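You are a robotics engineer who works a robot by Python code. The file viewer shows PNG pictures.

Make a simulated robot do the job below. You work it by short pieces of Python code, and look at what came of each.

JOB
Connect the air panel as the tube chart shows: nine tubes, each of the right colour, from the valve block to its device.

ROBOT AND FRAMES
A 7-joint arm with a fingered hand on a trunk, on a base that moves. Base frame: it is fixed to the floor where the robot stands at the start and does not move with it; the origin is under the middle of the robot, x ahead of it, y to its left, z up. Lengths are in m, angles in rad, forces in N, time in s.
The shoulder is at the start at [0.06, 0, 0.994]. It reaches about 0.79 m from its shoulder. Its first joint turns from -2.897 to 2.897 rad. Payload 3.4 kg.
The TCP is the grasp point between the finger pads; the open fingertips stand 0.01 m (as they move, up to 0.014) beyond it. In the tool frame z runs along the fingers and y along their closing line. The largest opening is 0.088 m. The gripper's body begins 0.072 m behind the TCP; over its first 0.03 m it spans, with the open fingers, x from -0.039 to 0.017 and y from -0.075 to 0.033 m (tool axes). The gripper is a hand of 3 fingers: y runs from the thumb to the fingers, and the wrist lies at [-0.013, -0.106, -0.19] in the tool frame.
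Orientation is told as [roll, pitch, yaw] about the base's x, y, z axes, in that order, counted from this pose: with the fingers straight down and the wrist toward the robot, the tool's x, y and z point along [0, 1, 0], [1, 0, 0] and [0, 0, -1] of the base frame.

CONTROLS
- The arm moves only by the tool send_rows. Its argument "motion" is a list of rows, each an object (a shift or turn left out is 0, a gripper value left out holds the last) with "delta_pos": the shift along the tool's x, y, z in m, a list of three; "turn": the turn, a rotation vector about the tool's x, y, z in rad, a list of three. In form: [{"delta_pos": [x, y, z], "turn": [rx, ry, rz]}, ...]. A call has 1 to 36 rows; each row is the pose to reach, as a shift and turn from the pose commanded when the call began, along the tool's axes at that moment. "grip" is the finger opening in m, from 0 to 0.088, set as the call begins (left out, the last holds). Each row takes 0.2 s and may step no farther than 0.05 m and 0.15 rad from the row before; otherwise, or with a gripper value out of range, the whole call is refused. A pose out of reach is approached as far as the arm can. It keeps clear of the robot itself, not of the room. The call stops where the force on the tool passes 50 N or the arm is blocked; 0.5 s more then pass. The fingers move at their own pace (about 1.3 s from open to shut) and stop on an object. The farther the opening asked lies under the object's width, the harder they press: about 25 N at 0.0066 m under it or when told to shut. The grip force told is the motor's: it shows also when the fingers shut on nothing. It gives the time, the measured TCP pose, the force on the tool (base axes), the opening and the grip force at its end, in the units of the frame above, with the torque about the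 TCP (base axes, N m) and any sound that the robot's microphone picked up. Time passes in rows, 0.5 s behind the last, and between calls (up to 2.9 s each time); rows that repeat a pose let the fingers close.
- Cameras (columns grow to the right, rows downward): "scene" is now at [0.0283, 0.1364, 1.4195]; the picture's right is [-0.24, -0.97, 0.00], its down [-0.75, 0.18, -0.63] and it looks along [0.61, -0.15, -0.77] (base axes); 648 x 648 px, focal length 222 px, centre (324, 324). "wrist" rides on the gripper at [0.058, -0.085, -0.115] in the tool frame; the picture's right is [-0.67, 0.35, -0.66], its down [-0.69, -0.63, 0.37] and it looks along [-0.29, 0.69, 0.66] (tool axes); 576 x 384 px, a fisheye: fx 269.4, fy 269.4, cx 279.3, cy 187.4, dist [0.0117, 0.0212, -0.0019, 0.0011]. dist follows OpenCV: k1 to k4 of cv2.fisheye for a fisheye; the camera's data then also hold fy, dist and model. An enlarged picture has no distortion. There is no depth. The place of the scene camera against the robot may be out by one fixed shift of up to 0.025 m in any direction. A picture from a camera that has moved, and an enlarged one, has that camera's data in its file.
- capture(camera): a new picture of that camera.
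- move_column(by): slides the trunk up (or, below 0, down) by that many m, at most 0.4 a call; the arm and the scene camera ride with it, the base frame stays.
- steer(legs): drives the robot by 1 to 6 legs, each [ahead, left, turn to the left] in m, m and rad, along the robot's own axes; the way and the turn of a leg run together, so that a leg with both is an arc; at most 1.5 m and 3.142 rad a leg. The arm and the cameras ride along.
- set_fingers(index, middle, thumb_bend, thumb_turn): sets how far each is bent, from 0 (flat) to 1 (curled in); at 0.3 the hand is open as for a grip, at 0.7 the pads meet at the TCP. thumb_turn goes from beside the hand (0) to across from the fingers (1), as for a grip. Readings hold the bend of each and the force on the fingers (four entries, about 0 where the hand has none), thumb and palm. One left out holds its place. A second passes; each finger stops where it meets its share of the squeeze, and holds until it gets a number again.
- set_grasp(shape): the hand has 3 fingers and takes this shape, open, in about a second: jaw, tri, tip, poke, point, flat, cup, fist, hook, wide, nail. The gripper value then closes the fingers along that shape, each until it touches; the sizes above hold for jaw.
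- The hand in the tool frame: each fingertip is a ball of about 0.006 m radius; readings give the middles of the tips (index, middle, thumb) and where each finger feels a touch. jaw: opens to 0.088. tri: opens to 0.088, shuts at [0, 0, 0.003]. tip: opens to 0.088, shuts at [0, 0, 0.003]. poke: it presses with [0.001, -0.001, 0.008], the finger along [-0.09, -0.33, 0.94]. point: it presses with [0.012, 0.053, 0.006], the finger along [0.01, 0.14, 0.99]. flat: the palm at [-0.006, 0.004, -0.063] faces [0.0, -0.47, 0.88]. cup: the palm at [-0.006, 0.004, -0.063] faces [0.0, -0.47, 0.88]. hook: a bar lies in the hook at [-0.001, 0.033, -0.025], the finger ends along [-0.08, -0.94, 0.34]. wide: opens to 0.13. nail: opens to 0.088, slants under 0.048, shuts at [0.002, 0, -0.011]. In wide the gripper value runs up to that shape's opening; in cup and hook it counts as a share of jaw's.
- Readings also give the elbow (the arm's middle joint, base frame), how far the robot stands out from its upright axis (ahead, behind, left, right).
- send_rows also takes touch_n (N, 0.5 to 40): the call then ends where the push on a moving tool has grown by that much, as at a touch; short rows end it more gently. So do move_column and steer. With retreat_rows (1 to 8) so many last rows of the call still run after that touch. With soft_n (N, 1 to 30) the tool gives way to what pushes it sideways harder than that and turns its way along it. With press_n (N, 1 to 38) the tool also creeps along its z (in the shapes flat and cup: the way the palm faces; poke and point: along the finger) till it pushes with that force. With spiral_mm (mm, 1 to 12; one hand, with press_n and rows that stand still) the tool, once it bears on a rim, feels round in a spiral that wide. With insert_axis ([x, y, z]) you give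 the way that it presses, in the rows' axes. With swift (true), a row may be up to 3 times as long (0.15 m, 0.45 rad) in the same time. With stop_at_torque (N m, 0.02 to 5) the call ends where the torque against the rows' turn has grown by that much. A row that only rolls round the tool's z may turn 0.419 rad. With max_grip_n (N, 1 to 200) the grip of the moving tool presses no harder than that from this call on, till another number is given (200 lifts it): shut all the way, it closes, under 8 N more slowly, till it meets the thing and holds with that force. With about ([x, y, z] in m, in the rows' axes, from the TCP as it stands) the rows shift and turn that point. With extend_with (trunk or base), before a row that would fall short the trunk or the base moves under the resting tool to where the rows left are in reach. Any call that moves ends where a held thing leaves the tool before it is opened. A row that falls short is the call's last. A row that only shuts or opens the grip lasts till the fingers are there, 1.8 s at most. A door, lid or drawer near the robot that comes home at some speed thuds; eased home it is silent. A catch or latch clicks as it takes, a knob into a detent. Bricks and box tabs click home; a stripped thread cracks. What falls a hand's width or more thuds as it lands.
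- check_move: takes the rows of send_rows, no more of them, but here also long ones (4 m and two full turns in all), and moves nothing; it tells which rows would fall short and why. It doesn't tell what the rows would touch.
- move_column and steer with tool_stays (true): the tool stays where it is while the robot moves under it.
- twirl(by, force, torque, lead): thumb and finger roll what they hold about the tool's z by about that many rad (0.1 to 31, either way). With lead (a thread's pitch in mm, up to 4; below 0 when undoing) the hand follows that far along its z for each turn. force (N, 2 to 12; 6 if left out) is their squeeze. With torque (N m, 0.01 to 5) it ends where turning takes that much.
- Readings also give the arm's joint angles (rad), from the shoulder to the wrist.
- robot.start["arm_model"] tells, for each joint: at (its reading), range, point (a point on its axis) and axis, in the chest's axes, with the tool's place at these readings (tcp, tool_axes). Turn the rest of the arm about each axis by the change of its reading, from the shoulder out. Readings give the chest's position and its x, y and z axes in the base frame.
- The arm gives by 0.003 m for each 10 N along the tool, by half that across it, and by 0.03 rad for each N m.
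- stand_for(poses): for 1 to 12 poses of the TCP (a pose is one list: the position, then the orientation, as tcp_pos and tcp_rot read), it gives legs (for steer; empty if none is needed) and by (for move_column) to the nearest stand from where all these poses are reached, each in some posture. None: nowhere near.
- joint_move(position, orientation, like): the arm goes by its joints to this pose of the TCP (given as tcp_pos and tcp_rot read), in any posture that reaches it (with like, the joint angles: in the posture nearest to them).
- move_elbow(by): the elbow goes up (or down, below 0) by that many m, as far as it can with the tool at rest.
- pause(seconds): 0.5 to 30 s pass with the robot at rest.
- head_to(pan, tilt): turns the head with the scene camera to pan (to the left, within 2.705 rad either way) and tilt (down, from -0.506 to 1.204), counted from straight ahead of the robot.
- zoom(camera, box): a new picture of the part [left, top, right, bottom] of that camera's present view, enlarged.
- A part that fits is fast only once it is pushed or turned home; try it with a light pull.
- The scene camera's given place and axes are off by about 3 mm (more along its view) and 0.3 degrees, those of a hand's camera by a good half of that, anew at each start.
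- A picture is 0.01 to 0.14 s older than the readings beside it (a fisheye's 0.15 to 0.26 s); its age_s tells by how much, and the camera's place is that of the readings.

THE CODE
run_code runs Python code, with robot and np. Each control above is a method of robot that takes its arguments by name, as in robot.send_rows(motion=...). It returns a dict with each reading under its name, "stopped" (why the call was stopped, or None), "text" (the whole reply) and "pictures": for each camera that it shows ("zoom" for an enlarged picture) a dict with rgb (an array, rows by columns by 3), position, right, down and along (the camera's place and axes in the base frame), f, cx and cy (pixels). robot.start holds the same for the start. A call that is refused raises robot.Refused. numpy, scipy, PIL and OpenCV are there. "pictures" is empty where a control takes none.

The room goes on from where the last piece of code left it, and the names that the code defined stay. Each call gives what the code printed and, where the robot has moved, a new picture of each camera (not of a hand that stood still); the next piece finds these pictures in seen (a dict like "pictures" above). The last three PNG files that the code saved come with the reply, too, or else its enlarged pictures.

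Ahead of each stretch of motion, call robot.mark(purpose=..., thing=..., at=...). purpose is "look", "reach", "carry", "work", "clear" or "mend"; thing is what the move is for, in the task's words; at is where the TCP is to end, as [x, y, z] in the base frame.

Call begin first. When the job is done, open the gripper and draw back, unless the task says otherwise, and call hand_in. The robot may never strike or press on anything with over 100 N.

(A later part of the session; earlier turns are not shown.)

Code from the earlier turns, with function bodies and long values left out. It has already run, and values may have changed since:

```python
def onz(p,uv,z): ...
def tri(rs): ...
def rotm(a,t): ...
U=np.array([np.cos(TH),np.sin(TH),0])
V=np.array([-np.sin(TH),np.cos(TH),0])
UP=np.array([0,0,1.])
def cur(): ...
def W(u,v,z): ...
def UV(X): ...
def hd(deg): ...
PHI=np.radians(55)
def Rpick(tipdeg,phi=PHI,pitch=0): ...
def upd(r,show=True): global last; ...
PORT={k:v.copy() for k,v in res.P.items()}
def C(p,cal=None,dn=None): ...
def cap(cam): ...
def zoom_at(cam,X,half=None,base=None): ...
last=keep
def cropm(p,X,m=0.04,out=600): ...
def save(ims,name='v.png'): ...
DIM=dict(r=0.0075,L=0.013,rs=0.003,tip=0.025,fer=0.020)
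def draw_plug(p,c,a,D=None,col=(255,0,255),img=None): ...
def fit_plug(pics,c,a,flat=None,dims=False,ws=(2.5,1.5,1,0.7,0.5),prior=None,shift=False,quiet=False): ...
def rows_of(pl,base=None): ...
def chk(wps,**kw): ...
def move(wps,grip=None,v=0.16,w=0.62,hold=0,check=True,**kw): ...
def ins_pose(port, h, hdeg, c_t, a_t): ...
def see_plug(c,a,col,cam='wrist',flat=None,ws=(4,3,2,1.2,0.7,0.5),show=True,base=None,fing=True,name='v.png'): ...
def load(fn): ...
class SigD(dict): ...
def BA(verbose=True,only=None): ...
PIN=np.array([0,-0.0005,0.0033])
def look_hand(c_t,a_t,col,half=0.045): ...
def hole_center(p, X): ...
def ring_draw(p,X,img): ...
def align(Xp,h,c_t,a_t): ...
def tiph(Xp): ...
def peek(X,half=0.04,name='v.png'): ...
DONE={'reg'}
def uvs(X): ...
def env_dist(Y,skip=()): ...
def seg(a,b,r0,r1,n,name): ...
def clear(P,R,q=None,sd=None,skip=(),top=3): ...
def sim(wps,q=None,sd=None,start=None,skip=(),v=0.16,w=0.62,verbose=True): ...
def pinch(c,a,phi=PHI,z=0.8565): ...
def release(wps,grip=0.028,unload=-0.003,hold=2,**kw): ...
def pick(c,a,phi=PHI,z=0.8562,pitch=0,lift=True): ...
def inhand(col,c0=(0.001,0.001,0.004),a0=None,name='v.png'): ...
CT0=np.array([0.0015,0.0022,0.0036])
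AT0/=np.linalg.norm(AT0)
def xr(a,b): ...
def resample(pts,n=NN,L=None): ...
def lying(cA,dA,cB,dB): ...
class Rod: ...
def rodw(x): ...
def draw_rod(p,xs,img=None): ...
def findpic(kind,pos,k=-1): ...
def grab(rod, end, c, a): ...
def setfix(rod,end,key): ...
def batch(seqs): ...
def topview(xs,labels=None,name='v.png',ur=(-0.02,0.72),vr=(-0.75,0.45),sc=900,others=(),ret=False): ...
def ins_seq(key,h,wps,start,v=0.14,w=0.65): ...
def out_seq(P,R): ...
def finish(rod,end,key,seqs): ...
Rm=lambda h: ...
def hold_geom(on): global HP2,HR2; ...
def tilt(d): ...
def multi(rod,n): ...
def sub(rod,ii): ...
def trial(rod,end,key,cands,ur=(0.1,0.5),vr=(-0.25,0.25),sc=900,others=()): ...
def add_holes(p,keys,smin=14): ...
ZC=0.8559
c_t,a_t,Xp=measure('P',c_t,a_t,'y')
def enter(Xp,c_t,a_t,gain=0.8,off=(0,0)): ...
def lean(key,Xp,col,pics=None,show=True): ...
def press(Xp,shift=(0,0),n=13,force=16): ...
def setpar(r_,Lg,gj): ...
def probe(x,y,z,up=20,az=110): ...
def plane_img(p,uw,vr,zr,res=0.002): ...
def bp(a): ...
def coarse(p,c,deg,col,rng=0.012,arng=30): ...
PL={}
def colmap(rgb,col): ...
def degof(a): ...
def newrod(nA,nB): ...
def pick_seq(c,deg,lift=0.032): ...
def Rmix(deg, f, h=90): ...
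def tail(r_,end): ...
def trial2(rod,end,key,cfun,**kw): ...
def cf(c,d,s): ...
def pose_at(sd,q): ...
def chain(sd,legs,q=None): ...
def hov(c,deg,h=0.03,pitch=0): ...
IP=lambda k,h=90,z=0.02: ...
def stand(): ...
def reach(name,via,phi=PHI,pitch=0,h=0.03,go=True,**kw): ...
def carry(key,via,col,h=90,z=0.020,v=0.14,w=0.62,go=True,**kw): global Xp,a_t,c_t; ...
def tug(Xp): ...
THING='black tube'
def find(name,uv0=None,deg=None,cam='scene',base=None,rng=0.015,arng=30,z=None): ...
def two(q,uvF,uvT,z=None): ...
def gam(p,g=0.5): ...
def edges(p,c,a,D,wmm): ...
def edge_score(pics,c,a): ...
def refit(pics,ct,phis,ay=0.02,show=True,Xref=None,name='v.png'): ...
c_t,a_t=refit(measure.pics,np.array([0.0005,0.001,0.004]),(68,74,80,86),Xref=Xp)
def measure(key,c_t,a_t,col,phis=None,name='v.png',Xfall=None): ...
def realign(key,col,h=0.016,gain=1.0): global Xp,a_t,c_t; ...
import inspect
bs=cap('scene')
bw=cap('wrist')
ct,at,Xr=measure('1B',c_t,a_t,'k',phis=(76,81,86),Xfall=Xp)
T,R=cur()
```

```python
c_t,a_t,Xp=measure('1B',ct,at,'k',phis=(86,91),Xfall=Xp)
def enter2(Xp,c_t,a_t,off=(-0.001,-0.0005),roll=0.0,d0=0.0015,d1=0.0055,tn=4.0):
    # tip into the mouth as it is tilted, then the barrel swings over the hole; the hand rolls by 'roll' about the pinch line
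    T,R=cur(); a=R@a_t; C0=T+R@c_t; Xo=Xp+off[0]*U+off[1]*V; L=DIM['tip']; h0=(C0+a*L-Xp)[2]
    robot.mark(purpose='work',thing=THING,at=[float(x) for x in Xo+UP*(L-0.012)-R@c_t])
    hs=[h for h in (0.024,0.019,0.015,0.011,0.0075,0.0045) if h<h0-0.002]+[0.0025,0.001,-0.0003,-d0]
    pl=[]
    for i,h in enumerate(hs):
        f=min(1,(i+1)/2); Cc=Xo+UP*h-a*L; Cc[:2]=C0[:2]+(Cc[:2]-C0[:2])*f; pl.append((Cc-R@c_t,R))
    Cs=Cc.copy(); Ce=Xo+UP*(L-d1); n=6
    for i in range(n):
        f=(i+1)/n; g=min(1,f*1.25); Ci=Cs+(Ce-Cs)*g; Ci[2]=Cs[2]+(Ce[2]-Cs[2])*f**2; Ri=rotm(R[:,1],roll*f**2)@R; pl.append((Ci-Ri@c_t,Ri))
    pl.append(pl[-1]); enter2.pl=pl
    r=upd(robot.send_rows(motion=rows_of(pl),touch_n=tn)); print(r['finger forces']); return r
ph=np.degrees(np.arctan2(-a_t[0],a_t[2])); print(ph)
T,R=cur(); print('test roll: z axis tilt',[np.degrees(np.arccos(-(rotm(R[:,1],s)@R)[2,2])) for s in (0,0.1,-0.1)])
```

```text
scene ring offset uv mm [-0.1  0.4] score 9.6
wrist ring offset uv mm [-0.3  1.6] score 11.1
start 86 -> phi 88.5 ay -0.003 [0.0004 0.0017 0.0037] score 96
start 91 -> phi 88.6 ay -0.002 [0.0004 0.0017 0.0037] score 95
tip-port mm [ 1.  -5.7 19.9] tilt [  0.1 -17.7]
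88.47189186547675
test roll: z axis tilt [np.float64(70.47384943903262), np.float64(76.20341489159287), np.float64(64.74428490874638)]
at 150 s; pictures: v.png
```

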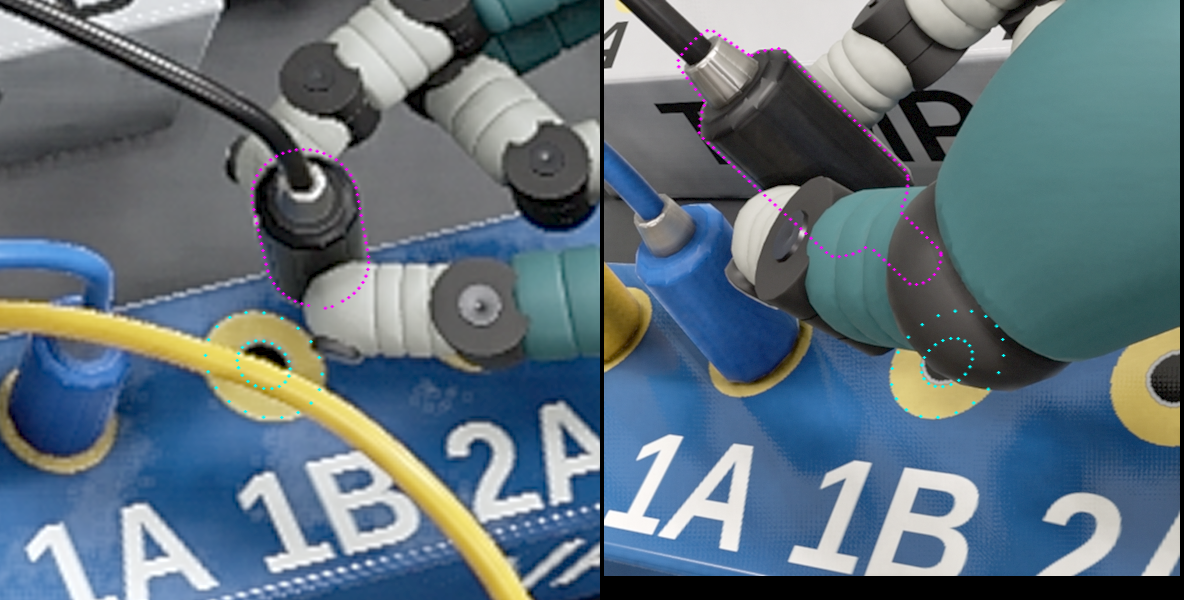

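```python
r=enter2(Xp,c_t,a_t,off=(-0.0008,0.0),roll=-0.14)
T,R=cur(); print('centre-port',np.round((UV(T+R@c_t)-UV(Xp))*1000,1))
a_t=R.T@(-UP*0.995-V*0.1); a_t/=np.linalg.norm(a_t)
c1,a1=lean('1B',Xp,'k')
```

```text
t 153.3 stop: stopped in row 15: the force on the tool changed by as much as was asked; the commanded pose now lies on the row's line, as far along as the tool got | uvz [ 0.2716 -0.1196  0.9111] rot [ 1.115 -0.004  0.106] F [-1.7, 1.0, 0.0] T [0.04, 0.06, -0.01] w 0.0113 gf 9.7
   q [ 0.95  0.86 -0.26  1.98  1.14  1.53 -1.65] elb [ 0.16 -0.15  1.26] {'touch': [[0.0017, 0.0069, 0.0033], None, [-0.0002, -0.0079, 0.0024]], "joints allow a turn about the tool's z of": [3.142, -1.745], 'stopped in row 15': "the force on the tool changed by as much as was asked; the commanded pose now lies on the row's line, as far along as the tool got"}
[8.5, 0.0, 0.0, 0.1, 8.9, 0.0]
centre-port [-1.4  1.6 19.5]
centre-port mm [-1.6  1.2 22.6] tip [-1.8 -1.1 -2. ] tilt [-0.3 -5.4] c_t [0.003  0.0015 0.002 ] a_t [-0.9352 -0.0095  0.354 ]
at 153 s; pictures: scene, wrist, v.png
```

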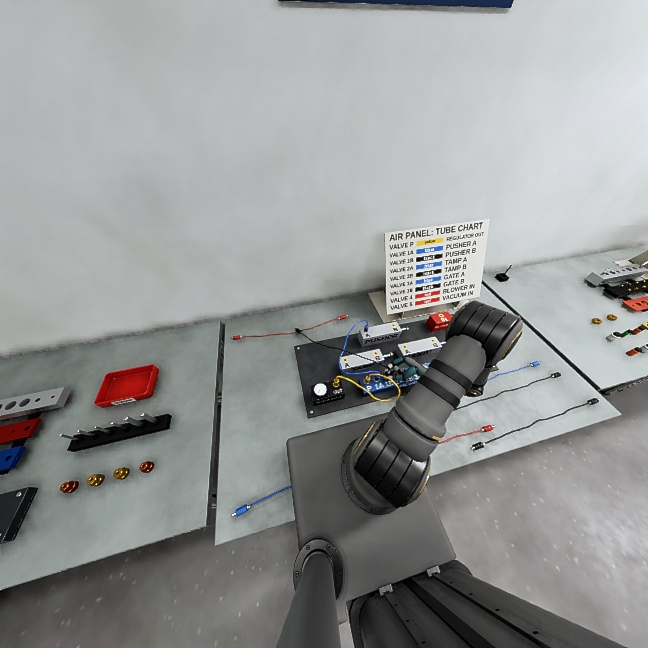

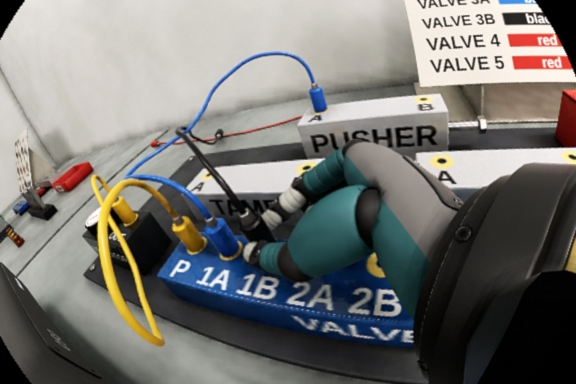

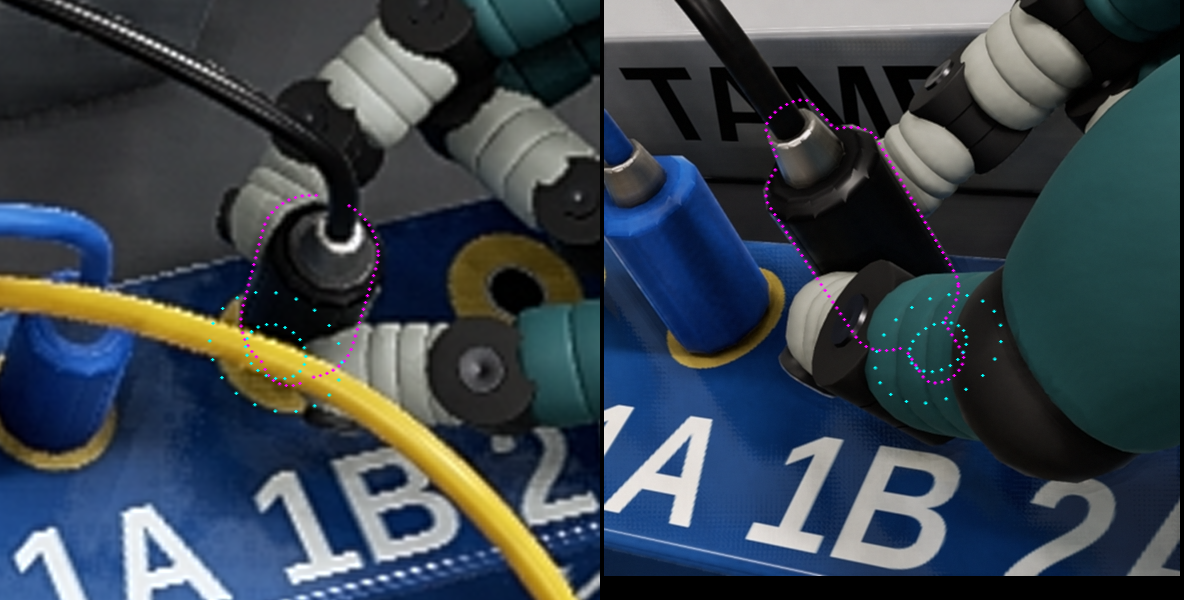

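```python
hs,hw=peek(Xp+UP*0.015)
for p in(hs,hw): p['fing']=True;p['col']='k'
for c0 in ([0.0004,0.0017,0.0037],[0.003,0.0015,0.002]):
    ct,at=refit([hw],np.array(c0),(62,66,71),ay=0.0,Xref=Xp,show=False)
    T,R=cur(); print('centre',np.round((UV(T+R@ct)-UV(Xp))*1000,1))
save([ring_draw(gam(hw,0.6),Xp,draw_plug(gam(hw,0.6),T+R@ct,R@at)),gam(hs,0.6)])
print(last['text'])
```

```text
start 62 -> phi 64.7 ay 0.058 [0.0002 0.0017 0.0033] score 33
start 66 -> phi 65.6 ay 0.076 [0.0025 0.0033 0.0043] score 53
start 71 -> phi 66.6 ay 0.060 [0.0023 0.0034 0.0045] score 53
tip-port mm [ 1.8  1.9 -3.7] tilt [ 3.7 -2.7]
centre [ 0.3  3.1 20.9]
start 62 -> phi 65.2 ay 0.067 [0.003  0.0021 0.0027] score 53
start 66 -> phi 67.9 ay 0.017 [0.003  0.0019 0.0025] score 56
start 71 -> phi 70.5 ay -0.029 [0.0028 0.0017 0.0024] score 52
tip-port mm [-0.7 -0.1 -2.3] tilt [ 1.2 -4. ]
centre [-1.2  1.6 22.4]
time: 153.3
tcp_pos: [0.6915, -0.0452, 0.9111]
tcp_rot: [1.115, -0.004, 0.106]
contact_force: [-1.7, 1.0, 0.0]
wrist_torque: [0.04, 0.06, -0.01]
gripper_width: 0.0113
grasp_force: 9.7
shape: tip
bend: [0.67, 1.0, 0.66, 1.0]
finger forces: [8.5, 0.0, 0.0, 0.1, 8.9, 0.0]
fingertips: [[0.0021, 0.0107, 0.0029], [-0.0071, -0.0022, -0.0488], [-0.0002, -0.0112, 0.0038]]
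touch: [[0.0017, 0.0069, 0.0033], -, [-0.0002, -0.0079, 0.0024]]
joint angles: [0.948, 0.862, -0.262, 1.976, 1.141, 1.527, -1.648]
elbow: [0.5848, -0.0907, 1.2617]
joints allow a turn about the tool's z of: [3.142, -1.745]
trunk travel left (down, up): [-0.59, 0.0]
robot x, y, heading: [0.384, 0.0673, 0.106]
stands out: [0.329, 0.279, 0.279, 0.384]
chest position: [0.3836, 0.0694, 1.115]
chest axes: [[0.9942, 0.1078, 0.0006], [-0.1078, 0.9942, -0.0001], [-0.0006, 0.0, 1.0]]
head pan, tilt: [-0.241, 0.887]
stopped in row 15: the force on the tool changed by as much as was asked; the commanded pose now lies on the row's line, as far along as the tool got
at 153 s; pictures: v.png
```

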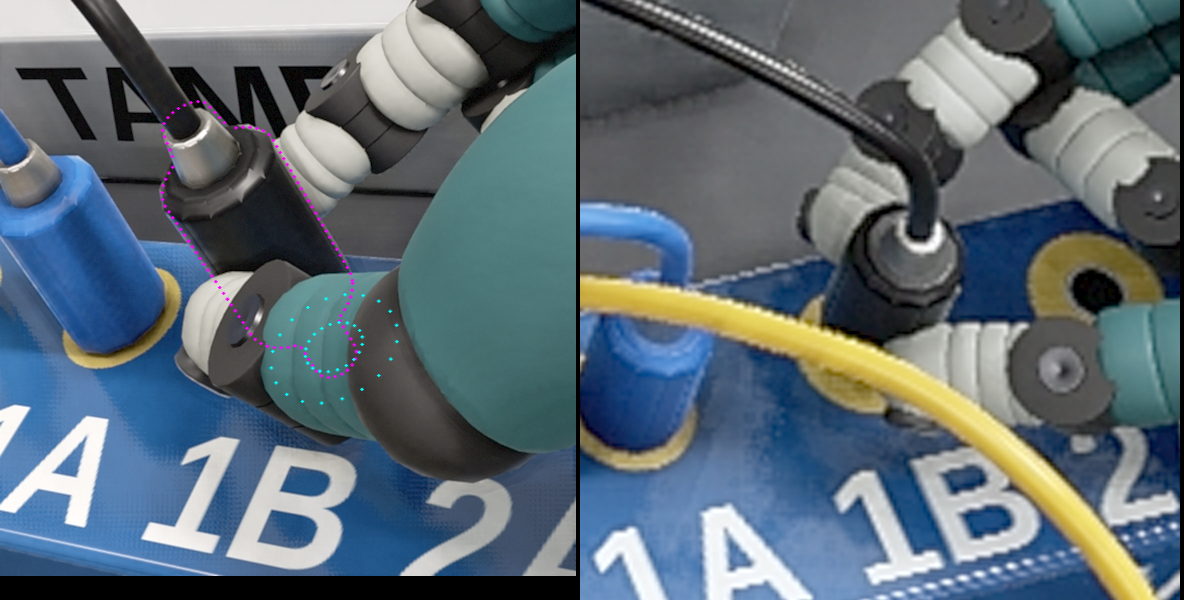

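```python
c_t,a_t=ct,at
T,R=cur(); print([(k,round(d*1000,1)) for k,d in clear(T-UP*0.010-V*0.0015,R,top=4)])
r=press(Xp,shift=(-0.0002,-0.0013),n=12)
if 'heard' in r: tug(Xp)
hs,hw=peek(Xp+UP*0.012)
```

```text
[('mid-valve', np.float64(7.5)), ('thumb-valve', np.float64(7.8)), ('index-valve', np.float64(9.0)), ('index-tamp', np.float64(28.8))]
t 156.2 stop: None | uvz [ 0.2726 -0.1219  0.9012] rot [ 1.121 -0.008  0.107] F [2.0, 2.4, 10.1] T [0.06, -0.03, 0.0] w 0.0093 gf 24.3
   q [ 0.96  0.9  -0.26  1.95  1.15  1.52 -1.66] elb [ 0.16 -0.16  1.26] {'mean force': [1.14, 1.95, 8.94], 'touch': [[-0.0002, 0.0085, 0.0034], None, [0.0008, -0.0066, 0.0019]], "joints allow a turn about the tool's z of": [3.142, -1.571], 'heard': 'snap'}
tip mm [  0.4  -2.3 -12.2] [25.7, 0.0, 0.0, 0.0, 23.0, 0.0]
t 157.1 stop: None | uvz [ 0.2719 -0.1214  0.9043] rot [ 1.117 -0.004  0.107] F [0.2, 2.7, -5.0] T [0.05, 0.05, -0.02] w 0.0088 gf 23.7
   q [ 0.95  0.88 -0.26  1.96  1.14  1.52 -1.65] elb [ 0.16 -0.16  1.25] {'touch': [[0.0009, 0.006, 0.0032], None, [-0.002, -0.0067, 0.0017]], "joints allow a turn about the tool's z of": [3.142, -1.745]}
tip mm [-0.4 -1.8 -9.1] [22.1, 0.1, 0.0, 0.0, 21.5, 0.0]
at 157 s; pictures: scene, wrist, v.png
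```

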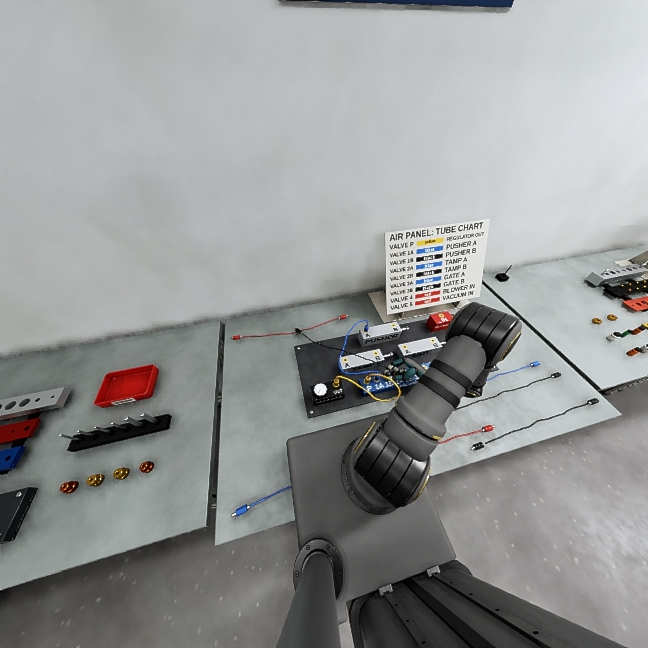

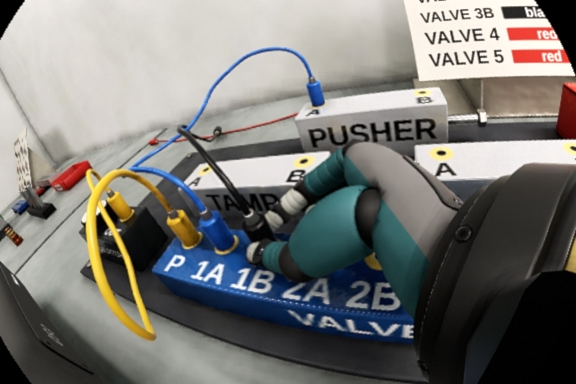

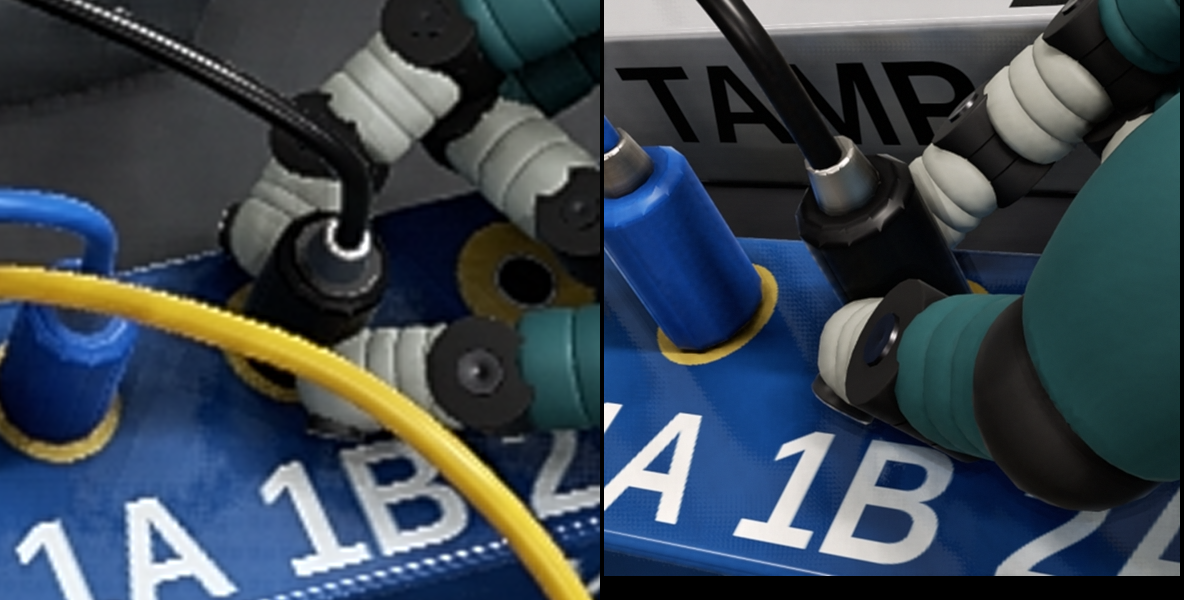

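```python
DONE.add('1B')
r=release(None,grip=0.026,unload=-0.002)
bs=cap('scene')
X=W(0.555,0.125,ZC)
z1=gam(cropm(zoom_at('scene',X,54,bs),X,0.07,600),0.7)
im=find('k3L',(0.555,0.125),35,base=bs,rng=0.03,arng=60)
c,a=PL['k3L']; print(UV(c),degof(a))
bw=cap('wrist'); z2=zoom_at('wrist',X,40,bw)
save([z1,im,z2])
```

```text
t 158.8 stop: None | uvz [ 0.2724 -0.1539  0.9332] rot [ 1.114 -0.005  0.106] F [-0.3, 0.5, 0.4] T [-0.02, -0.03, 0.01] w 0.026 gf 0.1
   q [ 0.98  0.85 -0.28  1.87  1.1   1.6  -1.56] elb [ 0.15 -0.16  1.27] {"joints allow a turn about the tool's z of": [2.967, -1.396]}
k3L 0.65 fit c [0.5538 0.1272 0.8559] a [ 0.9857  0.1686 -0.    ] deg 9.7 n [[('b', 52), ('s', 2), ('f', 0)]] cost 4.4  
[0.5538 0.1272 0.8559] 9.708826714561562
at 159 s; pictures: scene, wrist, v.png
```

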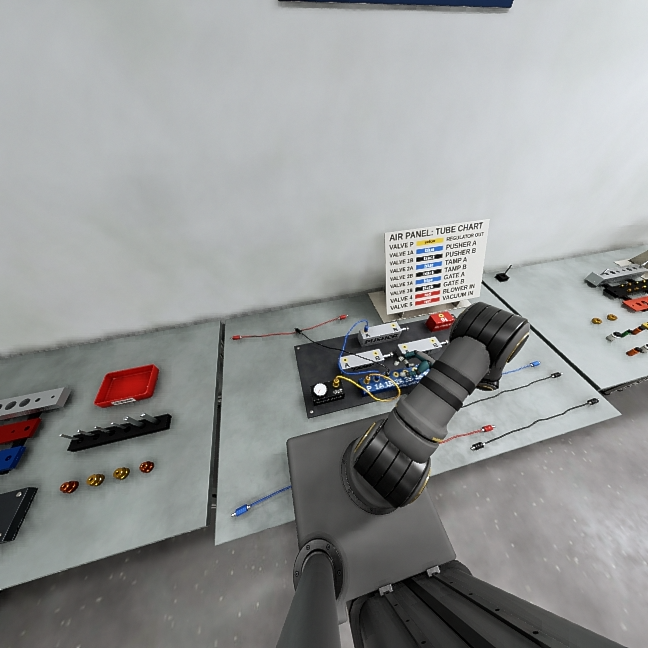

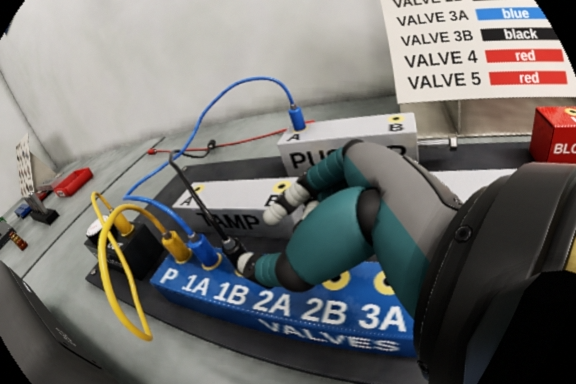

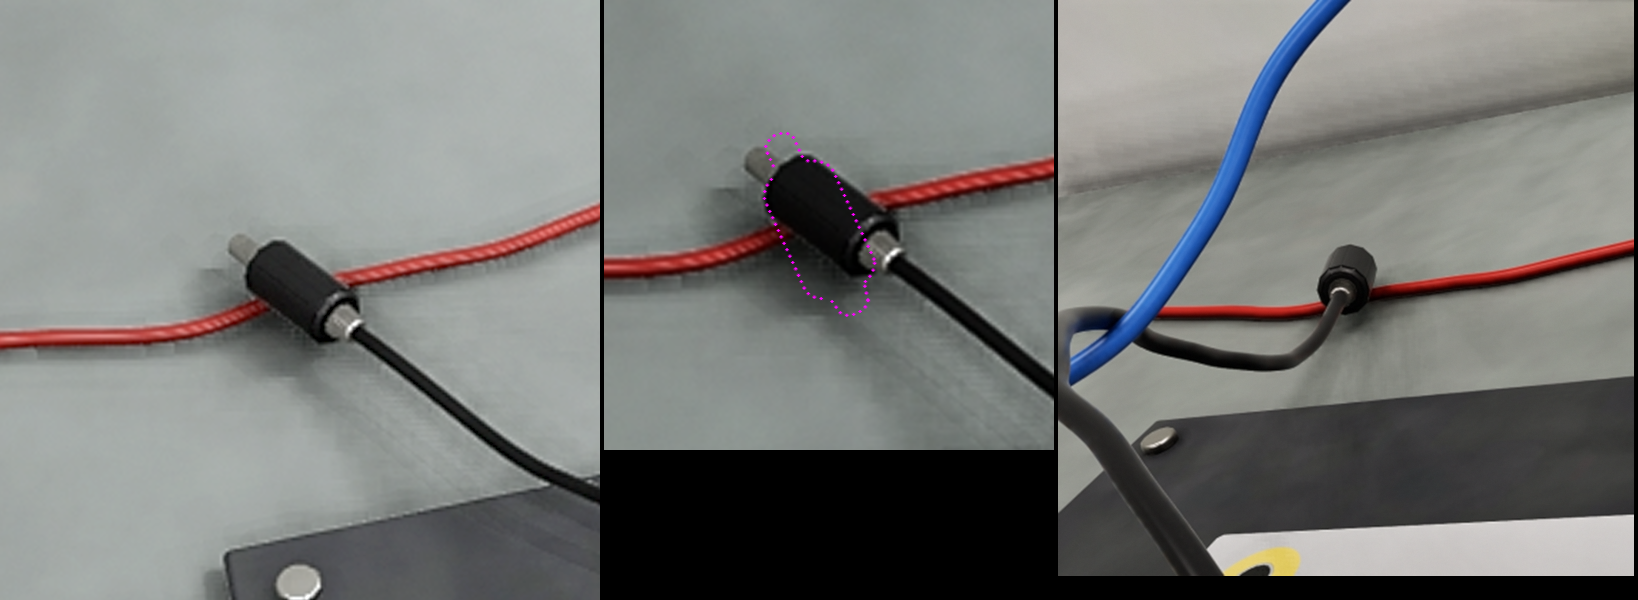

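```python
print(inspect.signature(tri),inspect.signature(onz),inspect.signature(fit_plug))
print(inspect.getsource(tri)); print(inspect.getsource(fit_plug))
qs=cropm(zoom_at('scene',X,54,bs),X,0.07,600); qw=z2
for p in (qs,qw): p['col']='k'
```

```text
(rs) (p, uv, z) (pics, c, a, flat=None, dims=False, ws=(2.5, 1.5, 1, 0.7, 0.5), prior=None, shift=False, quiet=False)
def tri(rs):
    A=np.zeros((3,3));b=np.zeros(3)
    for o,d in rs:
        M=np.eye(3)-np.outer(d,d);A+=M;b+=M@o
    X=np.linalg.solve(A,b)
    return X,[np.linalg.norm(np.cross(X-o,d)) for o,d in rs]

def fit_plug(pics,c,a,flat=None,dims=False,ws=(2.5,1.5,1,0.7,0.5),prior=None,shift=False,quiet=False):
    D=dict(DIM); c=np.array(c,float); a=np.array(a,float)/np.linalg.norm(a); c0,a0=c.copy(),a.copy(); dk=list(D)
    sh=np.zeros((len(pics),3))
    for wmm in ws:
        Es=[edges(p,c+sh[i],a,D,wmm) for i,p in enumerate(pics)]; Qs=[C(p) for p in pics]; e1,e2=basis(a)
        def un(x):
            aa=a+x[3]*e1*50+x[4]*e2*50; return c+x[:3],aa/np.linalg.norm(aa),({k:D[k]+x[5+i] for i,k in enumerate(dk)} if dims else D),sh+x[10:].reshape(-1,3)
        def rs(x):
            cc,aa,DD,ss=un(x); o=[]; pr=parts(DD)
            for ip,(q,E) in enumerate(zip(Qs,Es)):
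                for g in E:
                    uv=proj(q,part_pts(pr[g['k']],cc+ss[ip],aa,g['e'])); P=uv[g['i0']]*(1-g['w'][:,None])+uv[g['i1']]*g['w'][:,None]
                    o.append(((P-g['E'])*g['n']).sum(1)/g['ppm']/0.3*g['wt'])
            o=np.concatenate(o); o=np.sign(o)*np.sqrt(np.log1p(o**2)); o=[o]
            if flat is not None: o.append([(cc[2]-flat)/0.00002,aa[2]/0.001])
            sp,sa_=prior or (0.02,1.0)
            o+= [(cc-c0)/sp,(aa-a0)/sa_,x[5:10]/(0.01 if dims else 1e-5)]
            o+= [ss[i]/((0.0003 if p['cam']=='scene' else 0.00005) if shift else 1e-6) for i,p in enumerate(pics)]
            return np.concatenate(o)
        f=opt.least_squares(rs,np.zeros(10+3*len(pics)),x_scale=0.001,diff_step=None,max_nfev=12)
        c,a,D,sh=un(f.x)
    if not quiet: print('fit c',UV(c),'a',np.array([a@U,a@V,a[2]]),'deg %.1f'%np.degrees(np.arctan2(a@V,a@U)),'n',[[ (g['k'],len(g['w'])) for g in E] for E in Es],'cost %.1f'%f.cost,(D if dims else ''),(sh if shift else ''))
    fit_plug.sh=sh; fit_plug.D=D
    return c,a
at 159 s; pictures: 435_zoom.png
```

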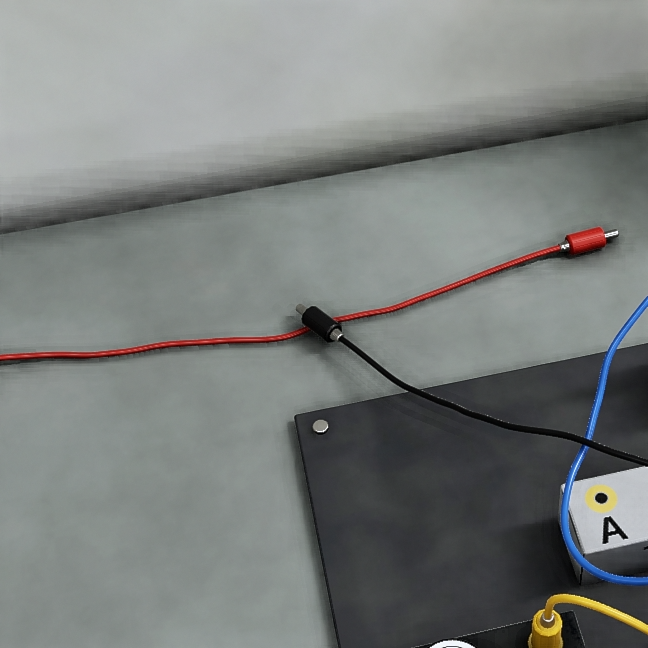

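```python
def ray(p,uv):
    X=onz(p,uv,0.5); o=np.array(p['position']); d=X-o; return o,d/np.linalg.norm(d)
F,e=tri([ray(qs,(357,330)),ray(qw,(282,295))]); print(UV(F),e)
Cc=onz(qs,(302,291),F[2]); Tp=onz(qs,(237,243),F[2]); print(UV(Cc),UV(Tp)); a0=(Tp-F)/np.linalg.norm(Tp-F)
c,a=fit_plug([qs,qw],Cc,a0,prior=(0.006,0.3),shift=True)
save([draw_plug(gam(p,0.7),c+s,a) for p,s in zip((qs,qw),fit_plug.sh)])
print(find('r2R',(0.585,-0.067),-89,base=bs,rng=0.03).shape if False else '')
im=find('r2R',(0.585,-0.067),-89,base=bs,rng=0.03)
```

```text
Traceback (most recent call last):
  File "code3", line 24, in onz
    o,d=ray(p,uv); return o+d*(z-o[2])/d[2]
        ~~~^^^^^^
  File "code113", line 2, in ray
    X=onz(p,uv,0.5); o=np.array(p['position']); d=X-o; return o,d/np.linalg.norm(d)
  File "code3", line 24, in onz
    o,d=ray(p,uv); return o+d*(z-o[2])/d[2]
        ~~~^^^^^^
  File "code113", line 2, in ray
    X=onz(p,uv,0.5); o=np.array(p['position']); d=X-o; return o,d/np.linalg.norm(d)
RecursionError: maximum recursion depth exceeded
at 159 s; pictures: none, as the robot has not moved
```

```python
import linecache,re
exec(re.search(r'^def ray\(.*?(?=^\S)',''.join(linecache.getlines('code3')),re.S|re.M).group(0))
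F,e=tri([ray(C(qs),(357,330)),ray(C(qw),(282,295))]); print(UV(F),e)
Cc=onz(C(qs),(302,291),F[2]); Tp=onz(C(qs),(237,243),F[2]); print(UV(Cc),UV(Tp)); a0=(Tp-F)/np.linalg.norm(Tp-F)
c,a=fit_plug([qs,qw],Cc,a0,prior=(0.006,0.3),shift=True)
ims=[draw_plug(gam(p,0.7),c+s,a) for p,s in zip((qs,qw),fit_plug.sh)]
ims.append(find('r2R',(0.585,-0.067),-89,base=bs,rng=0.03)); save(ims)
```

```text
[0.5357 0.1138 0.8674] [np.float64(0.0014591319301223958), np.float64(0.0014591319301223541)]
[0.5481 0.1247 0.8674] [0.5657 0.1369 0.8674]
fit c [0.548  0.1248 0.8665] a [ 0.8576  0.4643 -0.2212] deg 28.4 n [[('b', 94), ('s', 2), ('f', 8)], [('b', 34)]] cost 16.3  [[ 0.0002 -0.0001  0.0001]
 [-0.      0.     -0.    ]]
r2R 0.90 fit c [ 0.5844 -0.067   0.8559] a [ 0.0896 -0.996  -0.    ] deg -84.9 n [[('b', 98), ('s', 26), ('f', 11)]] cost 1.6
at 159 s; pictures: v.png
```

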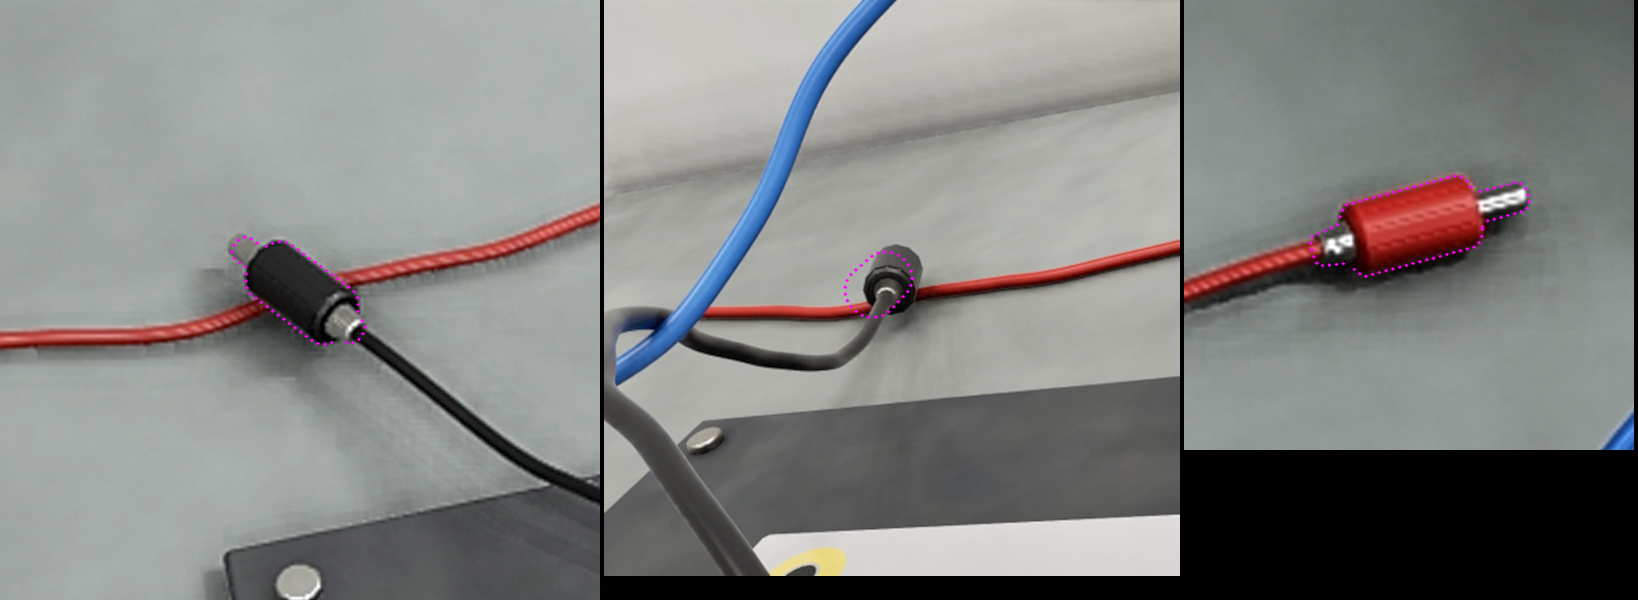

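```python
PL['k3L']=(W(0.551,0.125,0.862),hd(29))
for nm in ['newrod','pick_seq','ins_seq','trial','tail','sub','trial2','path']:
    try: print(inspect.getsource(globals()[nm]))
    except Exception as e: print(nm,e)
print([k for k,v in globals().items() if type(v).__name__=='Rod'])
print(sorted(PL))
```

```text
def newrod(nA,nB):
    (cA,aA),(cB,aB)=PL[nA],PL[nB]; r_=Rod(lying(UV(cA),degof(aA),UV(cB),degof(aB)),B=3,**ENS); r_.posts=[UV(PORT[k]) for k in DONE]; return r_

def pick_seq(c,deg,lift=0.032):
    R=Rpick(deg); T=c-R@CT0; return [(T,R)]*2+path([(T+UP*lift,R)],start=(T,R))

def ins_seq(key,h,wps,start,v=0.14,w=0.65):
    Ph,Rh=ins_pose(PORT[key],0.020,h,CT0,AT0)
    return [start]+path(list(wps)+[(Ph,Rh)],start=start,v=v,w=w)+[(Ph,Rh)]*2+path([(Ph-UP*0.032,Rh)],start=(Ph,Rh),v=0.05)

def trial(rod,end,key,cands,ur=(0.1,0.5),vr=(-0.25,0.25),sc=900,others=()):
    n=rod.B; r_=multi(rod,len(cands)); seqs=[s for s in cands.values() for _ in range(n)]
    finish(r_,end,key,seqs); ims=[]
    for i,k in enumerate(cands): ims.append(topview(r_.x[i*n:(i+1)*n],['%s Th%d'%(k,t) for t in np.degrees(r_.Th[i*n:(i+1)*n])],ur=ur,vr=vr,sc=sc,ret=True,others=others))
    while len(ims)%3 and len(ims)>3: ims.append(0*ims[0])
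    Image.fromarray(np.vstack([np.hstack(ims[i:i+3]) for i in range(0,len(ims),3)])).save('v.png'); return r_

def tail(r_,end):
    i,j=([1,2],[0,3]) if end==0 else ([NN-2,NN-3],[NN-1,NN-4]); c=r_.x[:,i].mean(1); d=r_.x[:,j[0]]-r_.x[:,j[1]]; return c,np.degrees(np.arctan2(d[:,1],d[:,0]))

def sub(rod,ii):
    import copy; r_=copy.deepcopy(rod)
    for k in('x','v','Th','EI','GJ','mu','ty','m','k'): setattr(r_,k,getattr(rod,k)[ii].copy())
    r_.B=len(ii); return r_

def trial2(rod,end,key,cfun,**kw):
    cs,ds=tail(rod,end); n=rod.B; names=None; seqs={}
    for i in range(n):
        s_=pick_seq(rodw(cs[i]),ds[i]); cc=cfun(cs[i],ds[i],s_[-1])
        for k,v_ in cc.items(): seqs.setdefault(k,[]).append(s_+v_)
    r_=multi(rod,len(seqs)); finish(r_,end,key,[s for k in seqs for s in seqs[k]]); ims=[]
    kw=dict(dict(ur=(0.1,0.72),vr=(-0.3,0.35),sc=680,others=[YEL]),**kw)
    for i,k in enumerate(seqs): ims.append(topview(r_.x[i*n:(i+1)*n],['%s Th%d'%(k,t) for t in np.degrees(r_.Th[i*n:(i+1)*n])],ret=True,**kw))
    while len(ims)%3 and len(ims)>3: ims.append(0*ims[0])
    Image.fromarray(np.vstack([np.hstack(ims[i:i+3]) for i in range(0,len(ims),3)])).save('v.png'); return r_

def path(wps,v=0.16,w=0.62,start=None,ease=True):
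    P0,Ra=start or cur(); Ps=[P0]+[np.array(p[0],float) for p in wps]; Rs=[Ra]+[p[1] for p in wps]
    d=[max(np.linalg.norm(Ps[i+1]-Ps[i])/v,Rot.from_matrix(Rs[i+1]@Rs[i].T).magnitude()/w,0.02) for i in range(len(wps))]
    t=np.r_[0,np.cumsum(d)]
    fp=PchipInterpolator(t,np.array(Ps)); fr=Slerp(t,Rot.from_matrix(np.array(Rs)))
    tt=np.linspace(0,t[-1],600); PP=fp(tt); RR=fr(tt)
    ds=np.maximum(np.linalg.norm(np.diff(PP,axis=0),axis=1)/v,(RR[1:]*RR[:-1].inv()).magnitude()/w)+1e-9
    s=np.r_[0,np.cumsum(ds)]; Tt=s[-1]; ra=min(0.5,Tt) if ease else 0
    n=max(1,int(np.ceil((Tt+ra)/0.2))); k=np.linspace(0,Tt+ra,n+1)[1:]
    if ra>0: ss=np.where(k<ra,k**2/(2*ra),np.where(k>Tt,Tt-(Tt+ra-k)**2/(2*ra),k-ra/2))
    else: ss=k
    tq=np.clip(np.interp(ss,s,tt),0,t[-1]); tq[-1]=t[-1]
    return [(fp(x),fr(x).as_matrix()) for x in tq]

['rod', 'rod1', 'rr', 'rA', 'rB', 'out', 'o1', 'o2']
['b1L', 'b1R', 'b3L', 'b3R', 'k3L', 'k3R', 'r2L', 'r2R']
at 159 s; pictures: none, as the robot has not moved
```

```python
c,a=PL['k3L']; ph=np.radians(51)
Rg=Rpick(29,ph); Pg=c-Rg@PIN
via1=[(W(.30,-.16,1.00),Rmix(-85,.95)),(W(.45,.0,1.07),Rmix(-25,.35)),(W(.535,.11,.97),Rmix(20,.03))]
via2=[(W(.54,.08,.99),Rmix(0,.08)),(W(.485,-.08,1.075),Rmix(-62,.35)),(W(.455,-.205,1.03),Rmix(-88,.85))]
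Ph,Rh=ins_pose(PORT['pB'],0.02,90,CT0,AT0)
q=chain(stand(),[('reach',via1+[(Pg+UP*0.035,Rg)]),('down',[(Pg,Rg)]),('up',[(Pg+UP*0.032,Rg)]),('carry',via2+[(Ph,Rh)]),('in',[(Ph-UP*0.032,Rh)])])
print(chk(via1+[(Pg+UP*0.035,Rg)]))
```

```text
reach    sim rows 26 err 0.0000 margin 0.06 maxdq 0.14 q [ 0.47  0.97  0.51  1.46  0.66  0.86 -2.94] [('index-plug1B', 41), ('thumb-plug1B', 41), ('thumb-valve', 44), ('index-plate', 61), ('cam-push', 64)]
down     sim rows 3 err 0.0000 margin 0.05 maxdq 0.07 q [ 0.5   1.09  0.57  1.43  0.58  0.81 -2.95] [('index-plate', 31), ('cam-plate', 44), ('cam-push', 51), ('thumb-plate', 68)]
up       sim rows 2 err 0.0000 margin 0.06 maxdq 0.05 q [ 0.47  0.98  0.52  1.46  0.65  0.86 -2.94] [('index-plate', 45), ('cam-push', 55), ('cam-plate', 60), ('cam-plugpA', 69)]
carry    sim rows 26 err 0.0000 margin 0.06 maxdq 0.16 q [ 0.79  1.1  -0.26  1.1   1.26  1.56 -1.03] [('index-push', 45), ('thumb-push', 45), ('mid-push', 49), ('index-plate', 63), ('cam-push', 65)]
in       sim rows 3 err 0.0001 margin 0.46 maxdq 0.04 q [ 0.8   1.18 -0.25  1.06  1.27  1.53 -1.07] [('index-push', 13), ('thumb-push', 13), ('mid-push', 21)]
26 rows: every row is in reach
True
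at 159 s; pictures: scene, wrist
```

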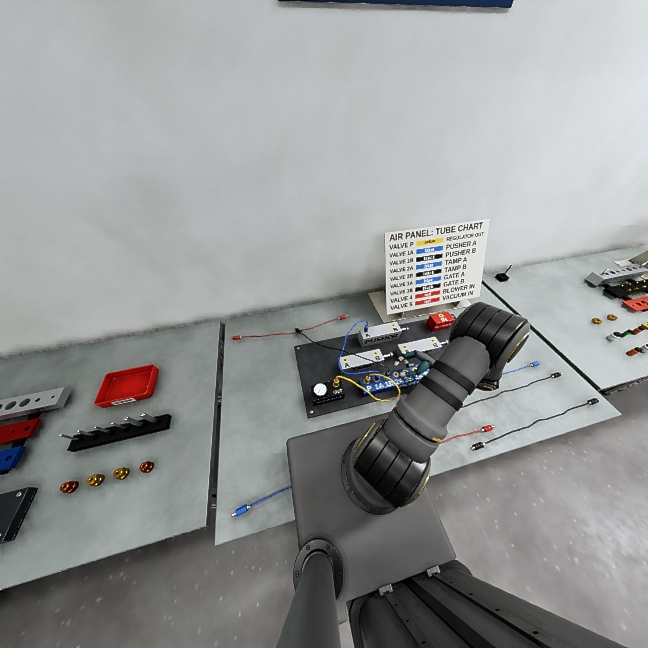

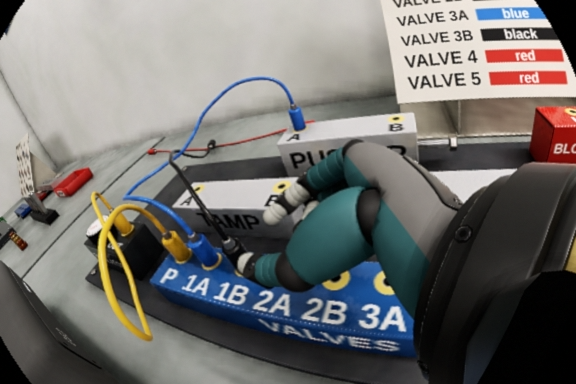

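```python
robot.mark(purpose='reach',thing=THING,at=[float(x) for x in Pg])
r=move(via1+[(Pg+UP*0.035,Rg)],hold=2)
def fit3(name,col=None,useScene=True):
    c,a=PL[name]; col=col or name[0]; bs=cap('scene'); bw=cap('wrist')
    qs=cropm(zoom_at('scene',c,54,bs),c,0.045,500); qw=cropm(zoom_at('wrist',c,60,bw),c,0.045,500)
    for p in (qs,qw): p['col']=col; p['fing']=True
    fit3.p=(qs,qw); ps=[qs,qw] if useScene else [qw]
    c,a=fit_plug(ps,c,a,prior=(0.006,0.3),shift=useScene); sh=fit_plug.sh if useScene else np.zeros((2,3))
    save([draw_plug(gam(p,0.7),c+s,a) for p,s in zip((qs,qw),sh)]); return c,a
c,a=fit3('k3L')
```

```text
26 rows: every row is in reach
t 164.4 stop: None | uvz [0.548  0.1257 0.8989] rot [-0.681 -0.001  2.185] F [0.3, 0.0, -0.8] T [0.02, 0.0, 0.0] w 0.026 gf 0.1
   q [ 0.37  0.94  0.37  1.46  0.8   0.91 -3.02] elb [ 0.26 -0.04  1.25] {'mean force': [-0.16, 0.52, -0.16], "joints allow a turn about the tool's z of": [1.396, -1.92]}
   err mm [-1.1  1.1 -0.7] rad 0.0011
fit c [0.5519 0.124  0.8601] a [ 0.8949  0.4431 -0.0537] deg 26.3 n [[('b', 50), ('s', 6), ('f', 8)], [('b', 76), ('s', 1), ('f', 7)]] cost 27.4  [[ 0.001   0.      0.0008]
 [-0.     -0.     -0.    ]]
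at 164 s; pictures: scene, wrist, v.png
```

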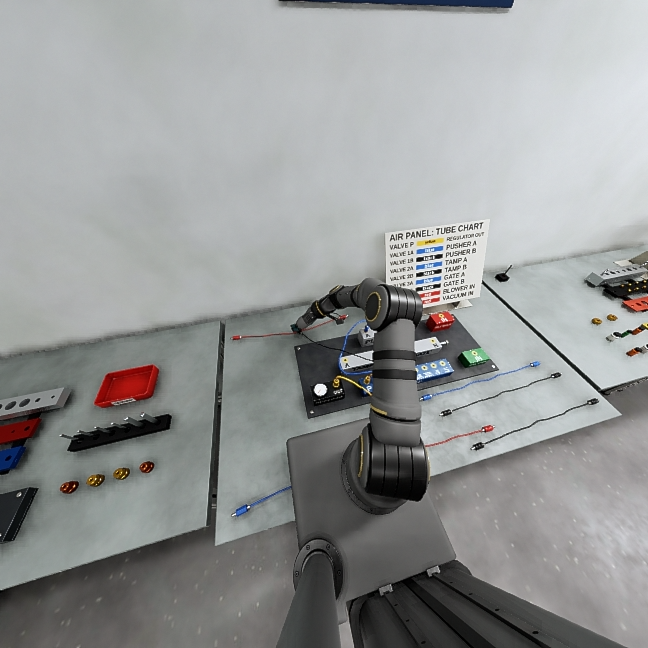

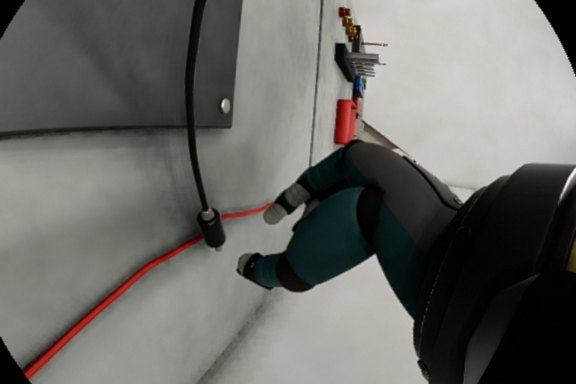

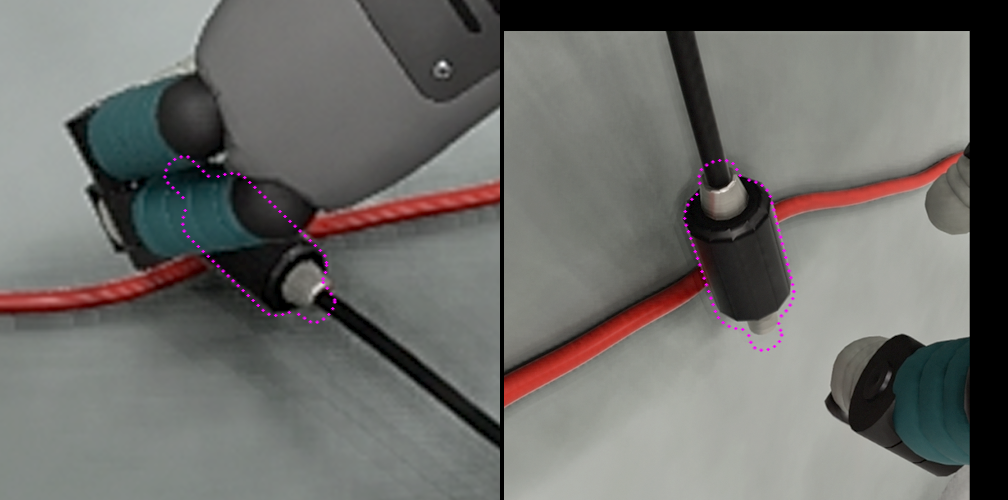

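```python
qw=fit3.p[1]
F,e=tri([ray(C(qs),(355,329)),ray(C(qw),(214,187))]); print(UV(F),e)
Tp,e=tri([ray(C(qs),(238,244)),ray(C(qw),(260,322))]); print(UV(Tp),e,np.linalg.norm(Tp-F))
a0=(Tp-F)/np.linalg.norm(Tp-F); c0=F+a0*0.0195; print(UV(c0),a0@U,a0@V,a0[2])
c,a=fit_plug([qs,qw],c0,a0,prior=(0.003,0.1),shift=True,ws=(1.5,1,0.7,0.5))
save([draw_plug(gam(p,0.7),c+s,a) for p,s in zip((qs,qw),fit_plug.sh)])
```

```text
[0.537  0.1145 0.8624] [np.float64(0.0009862016942883058), np.float64(0.0009862016942883362)]
[0.5721 0.1366 0.8575] [np.float64(0.0009938141279704576), np.float64(0.0009938141279708036)] 0.041733869716155864
[0.5534 0.1248 0.8601] 0.84063657157297 0.5288172773445413 -0.1169719697874214
fit c [0.5515 0.1246 0.8594] a [ 0.8451  0.5181 -0.1318] deg 31.5 n [[('b', 88), ('s', 3), ('f', 4)], [('b', 95), ('s', 6), ('f', 8)]] cost 32.8  [[ 0.0013 -0.0001  0.0009]
 [-0.      0.     -0.    ]]
at 164 s; pictures: v.png
```

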